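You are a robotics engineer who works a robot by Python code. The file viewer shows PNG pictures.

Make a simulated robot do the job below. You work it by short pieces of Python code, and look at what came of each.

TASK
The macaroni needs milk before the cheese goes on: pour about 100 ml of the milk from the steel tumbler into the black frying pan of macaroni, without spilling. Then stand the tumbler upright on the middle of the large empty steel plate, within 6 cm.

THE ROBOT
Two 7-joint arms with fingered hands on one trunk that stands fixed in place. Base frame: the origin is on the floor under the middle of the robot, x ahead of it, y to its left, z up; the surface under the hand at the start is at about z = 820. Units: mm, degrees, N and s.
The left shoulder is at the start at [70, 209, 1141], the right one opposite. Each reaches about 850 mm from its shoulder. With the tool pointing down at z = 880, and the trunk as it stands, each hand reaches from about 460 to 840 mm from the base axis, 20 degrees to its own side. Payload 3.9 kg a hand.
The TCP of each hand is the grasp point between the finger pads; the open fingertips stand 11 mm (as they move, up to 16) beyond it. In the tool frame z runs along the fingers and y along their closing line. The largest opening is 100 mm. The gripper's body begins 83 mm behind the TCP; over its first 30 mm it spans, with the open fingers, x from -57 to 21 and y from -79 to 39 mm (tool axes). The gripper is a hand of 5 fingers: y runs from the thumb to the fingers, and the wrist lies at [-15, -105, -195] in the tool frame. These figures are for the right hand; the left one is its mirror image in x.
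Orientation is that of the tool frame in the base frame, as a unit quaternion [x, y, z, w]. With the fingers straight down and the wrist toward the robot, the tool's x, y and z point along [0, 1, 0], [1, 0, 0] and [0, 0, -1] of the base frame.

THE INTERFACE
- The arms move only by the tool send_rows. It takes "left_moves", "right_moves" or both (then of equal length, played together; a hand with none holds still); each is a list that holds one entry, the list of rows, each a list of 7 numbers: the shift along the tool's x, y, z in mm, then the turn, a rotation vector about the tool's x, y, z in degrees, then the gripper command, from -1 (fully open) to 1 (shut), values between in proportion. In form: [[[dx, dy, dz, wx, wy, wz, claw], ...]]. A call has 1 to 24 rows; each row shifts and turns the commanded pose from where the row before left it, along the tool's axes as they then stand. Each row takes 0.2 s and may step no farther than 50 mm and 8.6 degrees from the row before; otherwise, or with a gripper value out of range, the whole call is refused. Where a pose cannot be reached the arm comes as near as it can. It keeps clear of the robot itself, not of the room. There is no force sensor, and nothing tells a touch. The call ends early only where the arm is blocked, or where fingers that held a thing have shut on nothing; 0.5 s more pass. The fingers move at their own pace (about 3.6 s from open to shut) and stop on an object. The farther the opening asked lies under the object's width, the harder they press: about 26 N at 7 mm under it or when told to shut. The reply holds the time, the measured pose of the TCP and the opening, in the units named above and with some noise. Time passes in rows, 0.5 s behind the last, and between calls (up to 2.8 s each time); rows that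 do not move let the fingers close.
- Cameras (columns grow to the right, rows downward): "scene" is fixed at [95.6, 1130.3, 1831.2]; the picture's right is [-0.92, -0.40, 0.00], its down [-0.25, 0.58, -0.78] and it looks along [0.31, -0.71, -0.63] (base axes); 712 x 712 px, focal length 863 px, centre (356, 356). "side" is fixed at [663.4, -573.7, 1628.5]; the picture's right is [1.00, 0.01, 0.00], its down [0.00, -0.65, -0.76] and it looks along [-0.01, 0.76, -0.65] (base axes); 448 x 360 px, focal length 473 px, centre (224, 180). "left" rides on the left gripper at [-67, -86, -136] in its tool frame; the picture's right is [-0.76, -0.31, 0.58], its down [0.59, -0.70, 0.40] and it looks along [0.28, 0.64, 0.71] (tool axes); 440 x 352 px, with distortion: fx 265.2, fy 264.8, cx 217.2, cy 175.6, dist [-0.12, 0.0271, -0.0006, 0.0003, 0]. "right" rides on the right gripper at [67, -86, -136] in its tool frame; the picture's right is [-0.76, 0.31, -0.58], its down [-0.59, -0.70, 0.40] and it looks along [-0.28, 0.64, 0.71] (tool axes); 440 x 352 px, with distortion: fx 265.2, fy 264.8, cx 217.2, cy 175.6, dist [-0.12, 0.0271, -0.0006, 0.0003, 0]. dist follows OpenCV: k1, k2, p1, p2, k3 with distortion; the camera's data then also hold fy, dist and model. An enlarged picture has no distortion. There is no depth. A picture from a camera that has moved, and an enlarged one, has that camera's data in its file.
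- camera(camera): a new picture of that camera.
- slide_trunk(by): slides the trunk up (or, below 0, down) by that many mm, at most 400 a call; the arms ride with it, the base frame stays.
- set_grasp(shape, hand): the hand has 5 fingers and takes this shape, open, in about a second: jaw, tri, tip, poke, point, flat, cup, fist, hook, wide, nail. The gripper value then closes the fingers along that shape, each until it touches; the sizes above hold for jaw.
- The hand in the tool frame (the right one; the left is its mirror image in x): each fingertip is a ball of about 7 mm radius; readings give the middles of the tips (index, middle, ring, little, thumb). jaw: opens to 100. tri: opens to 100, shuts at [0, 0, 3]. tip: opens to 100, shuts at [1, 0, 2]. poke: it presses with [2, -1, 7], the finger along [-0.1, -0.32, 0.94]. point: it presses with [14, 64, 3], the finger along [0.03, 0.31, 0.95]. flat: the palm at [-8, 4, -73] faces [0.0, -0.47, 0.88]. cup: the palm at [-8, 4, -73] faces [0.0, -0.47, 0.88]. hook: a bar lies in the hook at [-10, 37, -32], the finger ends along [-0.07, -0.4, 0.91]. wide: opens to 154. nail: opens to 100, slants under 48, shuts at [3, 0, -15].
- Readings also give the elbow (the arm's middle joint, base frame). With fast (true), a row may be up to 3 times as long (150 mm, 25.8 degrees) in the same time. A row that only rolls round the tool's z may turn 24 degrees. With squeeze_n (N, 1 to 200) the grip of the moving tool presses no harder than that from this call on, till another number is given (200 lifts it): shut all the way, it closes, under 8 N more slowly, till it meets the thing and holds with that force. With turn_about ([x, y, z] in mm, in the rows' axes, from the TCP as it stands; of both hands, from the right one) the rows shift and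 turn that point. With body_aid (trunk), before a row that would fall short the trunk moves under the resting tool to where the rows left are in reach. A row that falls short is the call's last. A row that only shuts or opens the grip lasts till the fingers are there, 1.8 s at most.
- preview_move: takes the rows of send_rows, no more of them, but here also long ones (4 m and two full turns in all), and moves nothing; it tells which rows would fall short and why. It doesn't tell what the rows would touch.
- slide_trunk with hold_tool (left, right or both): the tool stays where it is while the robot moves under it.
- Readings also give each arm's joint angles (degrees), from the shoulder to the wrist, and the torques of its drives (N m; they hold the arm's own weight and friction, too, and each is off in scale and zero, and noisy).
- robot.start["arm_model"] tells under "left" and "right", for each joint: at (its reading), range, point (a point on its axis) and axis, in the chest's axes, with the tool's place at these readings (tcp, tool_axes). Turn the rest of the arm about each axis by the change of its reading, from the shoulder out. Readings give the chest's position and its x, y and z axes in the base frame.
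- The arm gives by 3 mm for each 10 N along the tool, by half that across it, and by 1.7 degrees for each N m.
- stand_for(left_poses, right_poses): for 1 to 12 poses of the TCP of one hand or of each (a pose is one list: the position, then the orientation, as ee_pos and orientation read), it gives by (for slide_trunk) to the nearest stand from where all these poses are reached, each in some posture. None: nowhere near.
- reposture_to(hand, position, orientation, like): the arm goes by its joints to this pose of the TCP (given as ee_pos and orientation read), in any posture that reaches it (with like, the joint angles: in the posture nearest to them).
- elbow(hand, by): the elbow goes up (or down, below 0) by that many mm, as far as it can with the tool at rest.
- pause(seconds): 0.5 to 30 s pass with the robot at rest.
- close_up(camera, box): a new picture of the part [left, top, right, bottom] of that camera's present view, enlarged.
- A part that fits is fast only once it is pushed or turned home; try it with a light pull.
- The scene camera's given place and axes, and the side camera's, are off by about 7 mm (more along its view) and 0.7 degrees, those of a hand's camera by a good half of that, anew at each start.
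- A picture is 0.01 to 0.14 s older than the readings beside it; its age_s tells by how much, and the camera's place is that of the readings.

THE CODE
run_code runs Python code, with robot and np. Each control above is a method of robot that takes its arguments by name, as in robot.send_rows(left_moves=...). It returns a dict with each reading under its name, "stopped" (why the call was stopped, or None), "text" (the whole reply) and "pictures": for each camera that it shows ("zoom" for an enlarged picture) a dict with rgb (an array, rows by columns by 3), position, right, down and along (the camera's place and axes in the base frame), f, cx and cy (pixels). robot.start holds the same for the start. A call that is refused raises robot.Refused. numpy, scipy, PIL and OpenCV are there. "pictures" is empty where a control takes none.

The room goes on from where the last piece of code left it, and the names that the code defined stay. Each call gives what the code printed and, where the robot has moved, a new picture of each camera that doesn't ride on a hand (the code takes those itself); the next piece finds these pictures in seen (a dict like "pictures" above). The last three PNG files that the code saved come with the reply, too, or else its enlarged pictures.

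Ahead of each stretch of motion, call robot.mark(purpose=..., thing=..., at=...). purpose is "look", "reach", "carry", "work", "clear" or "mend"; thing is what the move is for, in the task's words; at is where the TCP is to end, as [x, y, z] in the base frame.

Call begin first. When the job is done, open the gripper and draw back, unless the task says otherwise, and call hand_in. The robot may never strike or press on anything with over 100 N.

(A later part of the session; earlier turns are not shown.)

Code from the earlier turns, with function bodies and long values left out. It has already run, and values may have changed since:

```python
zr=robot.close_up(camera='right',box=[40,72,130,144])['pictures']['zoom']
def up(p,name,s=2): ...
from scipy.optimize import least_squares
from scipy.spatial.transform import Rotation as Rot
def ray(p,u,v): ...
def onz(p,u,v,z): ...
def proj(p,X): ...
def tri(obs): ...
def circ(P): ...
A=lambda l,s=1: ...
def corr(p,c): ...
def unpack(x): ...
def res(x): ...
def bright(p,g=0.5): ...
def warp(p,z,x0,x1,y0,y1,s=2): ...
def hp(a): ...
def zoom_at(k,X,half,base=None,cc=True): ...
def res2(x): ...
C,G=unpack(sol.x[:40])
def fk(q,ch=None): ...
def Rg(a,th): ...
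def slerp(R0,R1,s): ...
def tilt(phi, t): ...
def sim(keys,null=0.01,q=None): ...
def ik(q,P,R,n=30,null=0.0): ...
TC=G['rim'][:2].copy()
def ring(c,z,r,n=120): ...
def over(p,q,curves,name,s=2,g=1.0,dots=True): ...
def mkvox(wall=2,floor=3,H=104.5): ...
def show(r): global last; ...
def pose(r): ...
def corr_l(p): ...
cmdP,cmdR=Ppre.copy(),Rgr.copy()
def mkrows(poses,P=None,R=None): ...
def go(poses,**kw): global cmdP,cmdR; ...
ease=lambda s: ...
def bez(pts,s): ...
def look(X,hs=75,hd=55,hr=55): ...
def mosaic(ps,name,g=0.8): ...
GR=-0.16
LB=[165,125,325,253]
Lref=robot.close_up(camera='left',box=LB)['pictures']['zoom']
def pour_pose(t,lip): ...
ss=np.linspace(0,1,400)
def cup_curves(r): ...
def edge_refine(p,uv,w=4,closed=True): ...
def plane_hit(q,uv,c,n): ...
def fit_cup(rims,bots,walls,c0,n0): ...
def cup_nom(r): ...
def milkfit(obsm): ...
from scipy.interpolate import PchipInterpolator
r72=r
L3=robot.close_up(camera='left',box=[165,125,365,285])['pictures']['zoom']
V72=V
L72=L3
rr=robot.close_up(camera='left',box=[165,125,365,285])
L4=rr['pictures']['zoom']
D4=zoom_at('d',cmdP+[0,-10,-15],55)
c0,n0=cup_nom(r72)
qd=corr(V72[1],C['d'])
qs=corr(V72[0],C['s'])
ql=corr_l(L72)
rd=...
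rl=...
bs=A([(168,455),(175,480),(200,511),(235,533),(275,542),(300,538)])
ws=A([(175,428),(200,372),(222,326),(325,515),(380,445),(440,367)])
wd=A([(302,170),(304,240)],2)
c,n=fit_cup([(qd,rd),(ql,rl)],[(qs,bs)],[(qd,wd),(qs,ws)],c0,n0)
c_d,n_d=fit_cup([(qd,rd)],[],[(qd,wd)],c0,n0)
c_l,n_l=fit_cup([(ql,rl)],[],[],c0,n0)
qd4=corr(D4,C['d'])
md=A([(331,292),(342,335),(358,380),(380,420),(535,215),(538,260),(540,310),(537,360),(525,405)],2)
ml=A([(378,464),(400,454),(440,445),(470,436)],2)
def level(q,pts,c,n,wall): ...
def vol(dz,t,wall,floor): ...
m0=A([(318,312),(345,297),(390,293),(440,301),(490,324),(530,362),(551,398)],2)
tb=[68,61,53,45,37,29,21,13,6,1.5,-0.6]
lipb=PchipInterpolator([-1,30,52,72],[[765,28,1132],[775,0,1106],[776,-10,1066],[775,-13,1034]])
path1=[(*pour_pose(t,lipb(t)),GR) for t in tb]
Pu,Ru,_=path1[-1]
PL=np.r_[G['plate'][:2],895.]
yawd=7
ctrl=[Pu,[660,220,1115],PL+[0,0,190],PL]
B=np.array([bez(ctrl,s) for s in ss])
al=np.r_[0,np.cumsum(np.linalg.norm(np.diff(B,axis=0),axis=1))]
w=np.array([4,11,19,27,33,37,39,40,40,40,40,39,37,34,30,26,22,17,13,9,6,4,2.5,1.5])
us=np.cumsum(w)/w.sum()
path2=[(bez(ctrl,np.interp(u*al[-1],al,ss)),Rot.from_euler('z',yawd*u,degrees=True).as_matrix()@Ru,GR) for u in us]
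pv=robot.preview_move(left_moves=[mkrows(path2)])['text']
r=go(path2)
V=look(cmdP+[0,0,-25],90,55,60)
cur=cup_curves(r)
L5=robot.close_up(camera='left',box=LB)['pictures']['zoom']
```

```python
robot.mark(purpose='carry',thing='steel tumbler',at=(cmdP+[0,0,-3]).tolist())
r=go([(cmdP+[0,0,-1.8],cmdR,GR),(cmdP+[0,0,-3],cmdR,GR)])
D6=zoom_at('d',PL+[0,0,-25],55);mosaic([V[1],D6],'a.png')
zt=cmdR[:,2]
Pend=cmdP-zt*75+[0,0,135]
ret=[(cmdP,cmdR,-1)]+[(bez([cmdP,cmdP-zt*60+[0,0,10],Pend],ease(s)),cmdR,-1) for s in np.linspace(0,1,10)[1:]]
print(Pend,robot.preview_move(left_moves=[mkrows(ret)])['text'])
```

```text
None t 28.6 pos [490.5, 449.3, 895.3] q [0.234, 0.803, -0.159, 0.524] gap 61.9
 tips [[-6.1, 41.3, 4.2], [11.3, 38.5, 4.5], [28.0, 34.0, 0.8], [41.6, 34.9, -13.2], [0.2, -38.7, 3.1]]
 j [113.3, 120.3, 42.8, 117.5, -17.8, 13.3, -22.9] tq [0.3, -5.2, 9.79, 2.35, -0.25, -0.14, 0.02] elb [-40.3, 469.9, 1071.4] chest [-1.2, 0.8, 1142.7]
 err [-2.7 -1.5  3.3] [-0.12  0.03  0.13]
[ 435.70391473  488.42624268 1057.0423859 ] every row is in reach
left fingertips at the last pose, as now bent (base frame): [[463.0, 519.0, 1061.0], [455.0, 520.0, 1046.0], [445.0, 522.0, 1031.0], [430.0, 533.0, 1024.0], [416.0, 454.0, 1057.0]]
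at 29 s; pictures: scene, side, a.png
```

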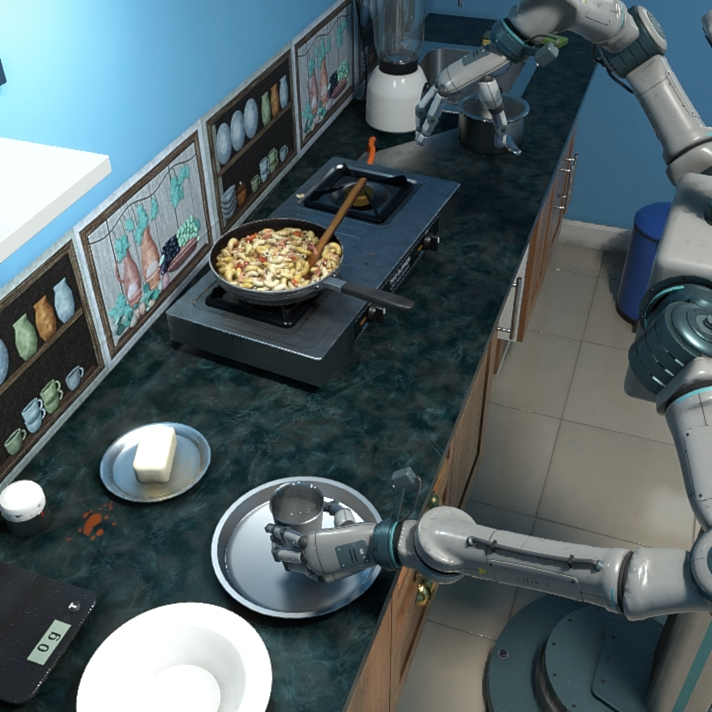

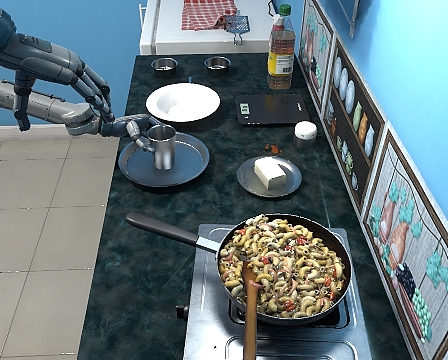

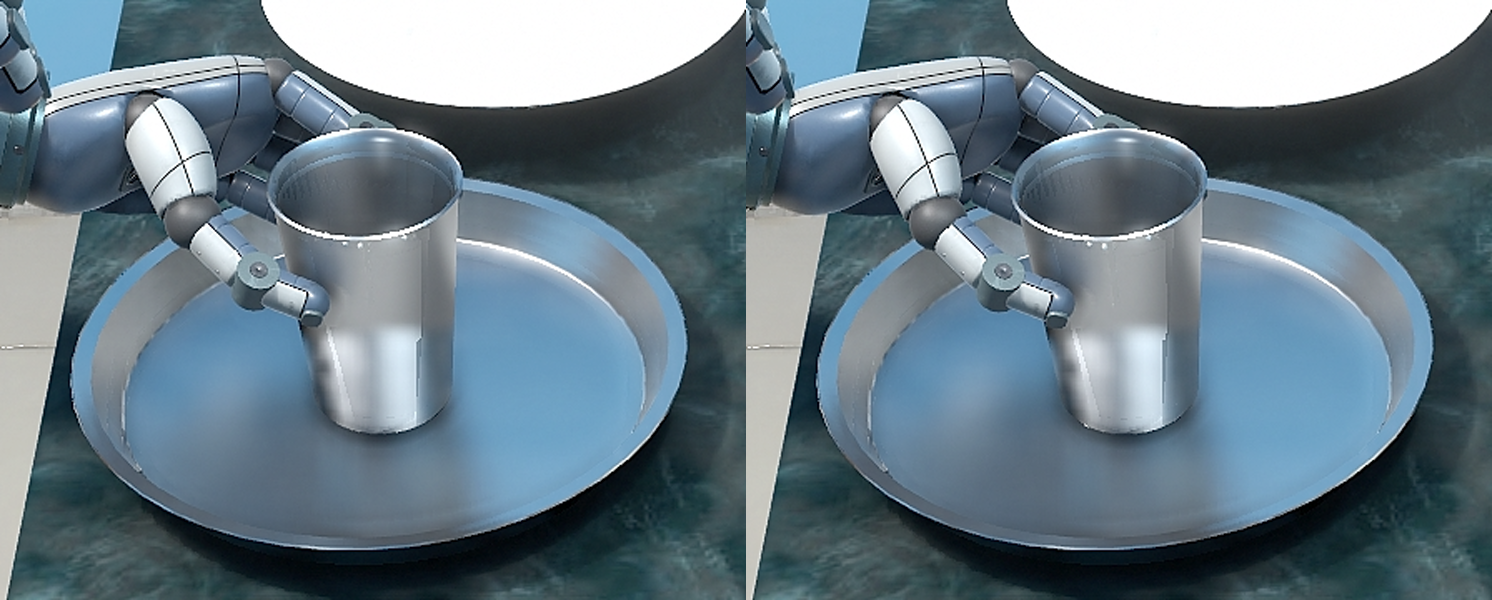

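```python
robot.mark(purpose='clear',thing='steel tumbler',at=Pend.tolist())
r=go(ret)
F1=robot.close_up(camera='side',box=[105,105,230,205])['pictures']['zoom']
F2=robot.close_up(camera='side',box=[115,170,360,360])['pictures']['zoom']
F3=robot.close_up(camera='scene',box=[140,200,440,500])['pictures']['zoom']
over(F1,corr(F1,C['d']),[(ring(G['plate'],846.8,123.8,60),(0,255,0)),(ring(G['plate'],928,38,40),(255,0,0))],'a.png',2)
up(F2,'b.png');up(F3,'c.png',1)
```

```text
None t 31.9 pos [434.9, 488.2, 1057.6] q [0.234, 0.804, -0.159, 0.523] gap 100.0
 tips [[-6.2, 56.4, -0.4], [11.2, 57.4, 3.5], [28.4, 57.5, -0.7], [42.9, 53.3, -19.4], [0.0, -58.0, 2.9]]
 j [63.5, 134.8, 99.2, 128.1, 7.4, -0.2, -12.9] tq [-1.04, 6.45, 11.77, -1.07, -0.09, 0.09, 0.02] elb [-91.0, 432.5, 1228.7] chest [-0.7, 1.1, 1142.6]
 err [-0.8 -0.2  0.6] [-0.08  0.19  0.14]
at 32 s; pictures: scene, side, a.png, b.png, c.png
```

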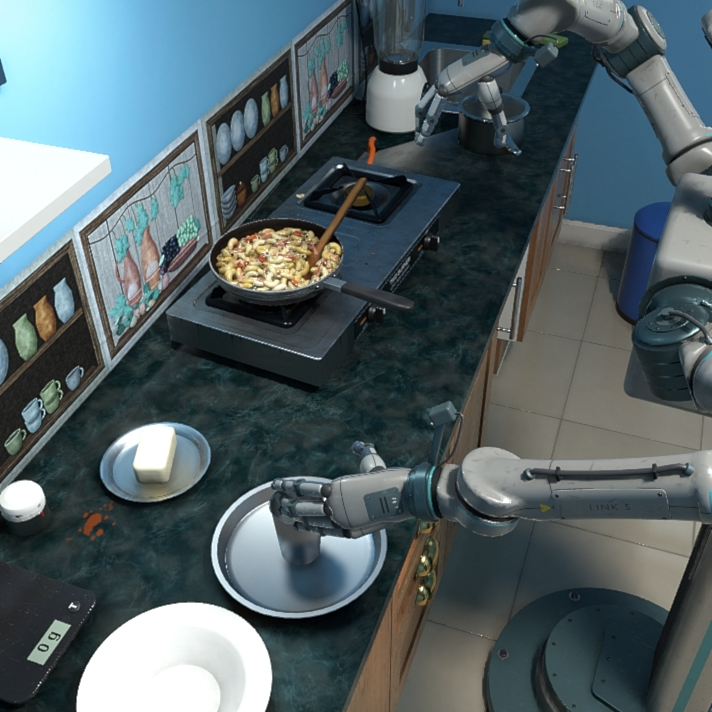

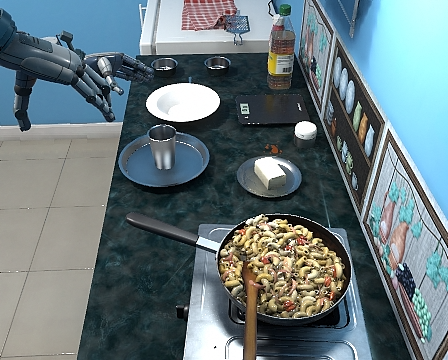

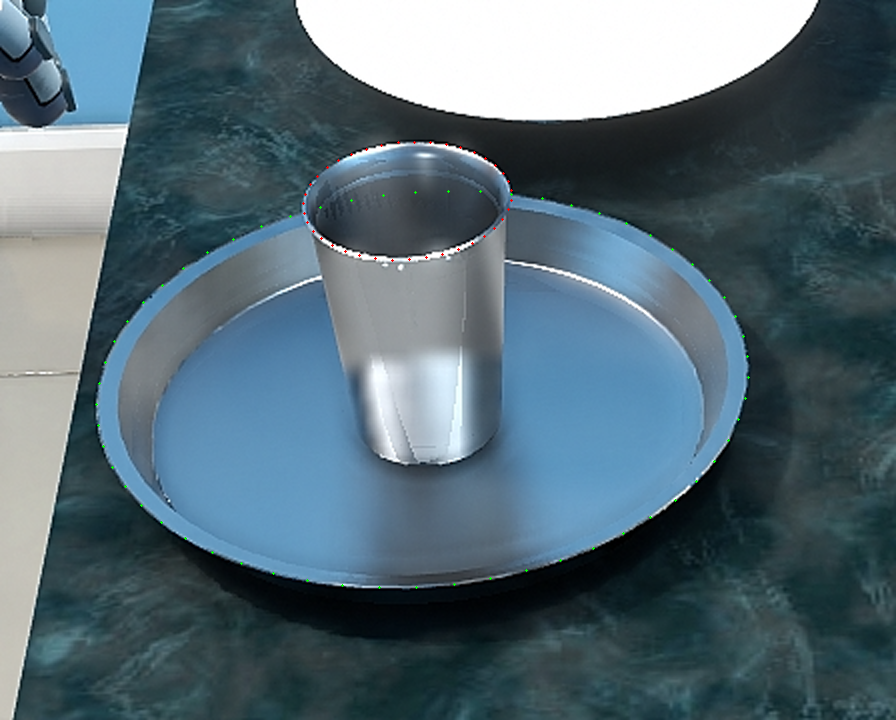

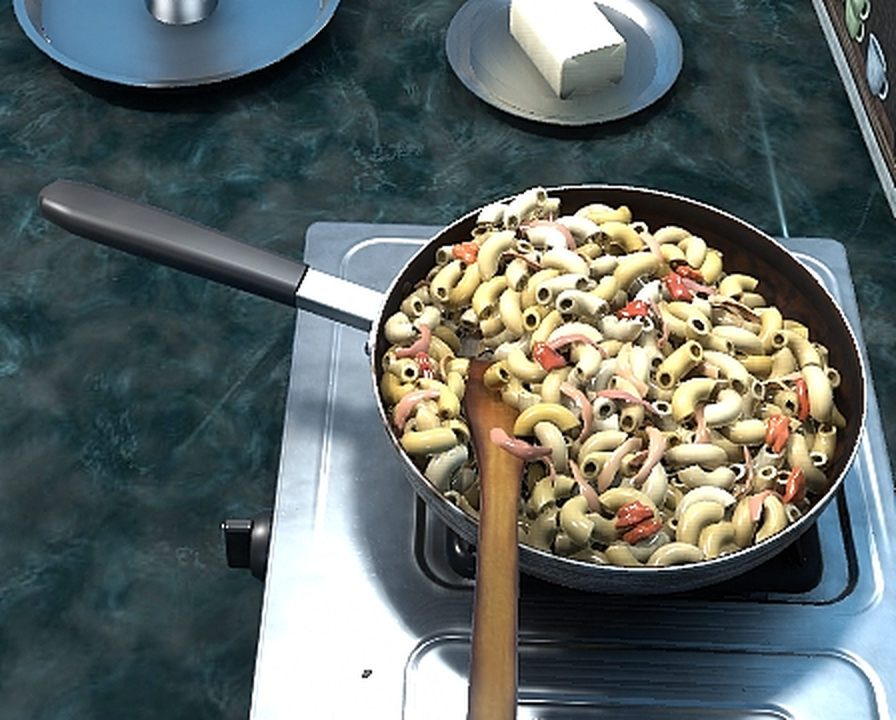

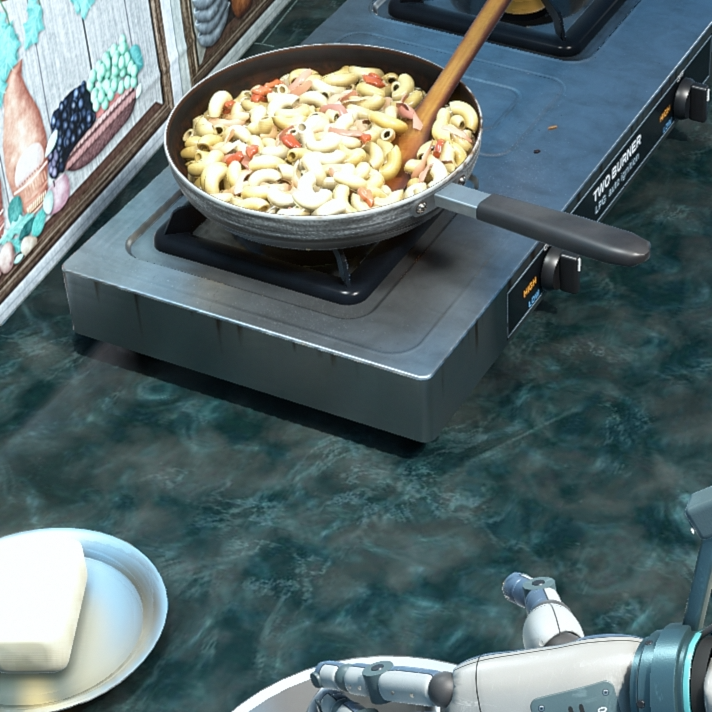

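Request:
hand_in()

```text
Handed in.
```

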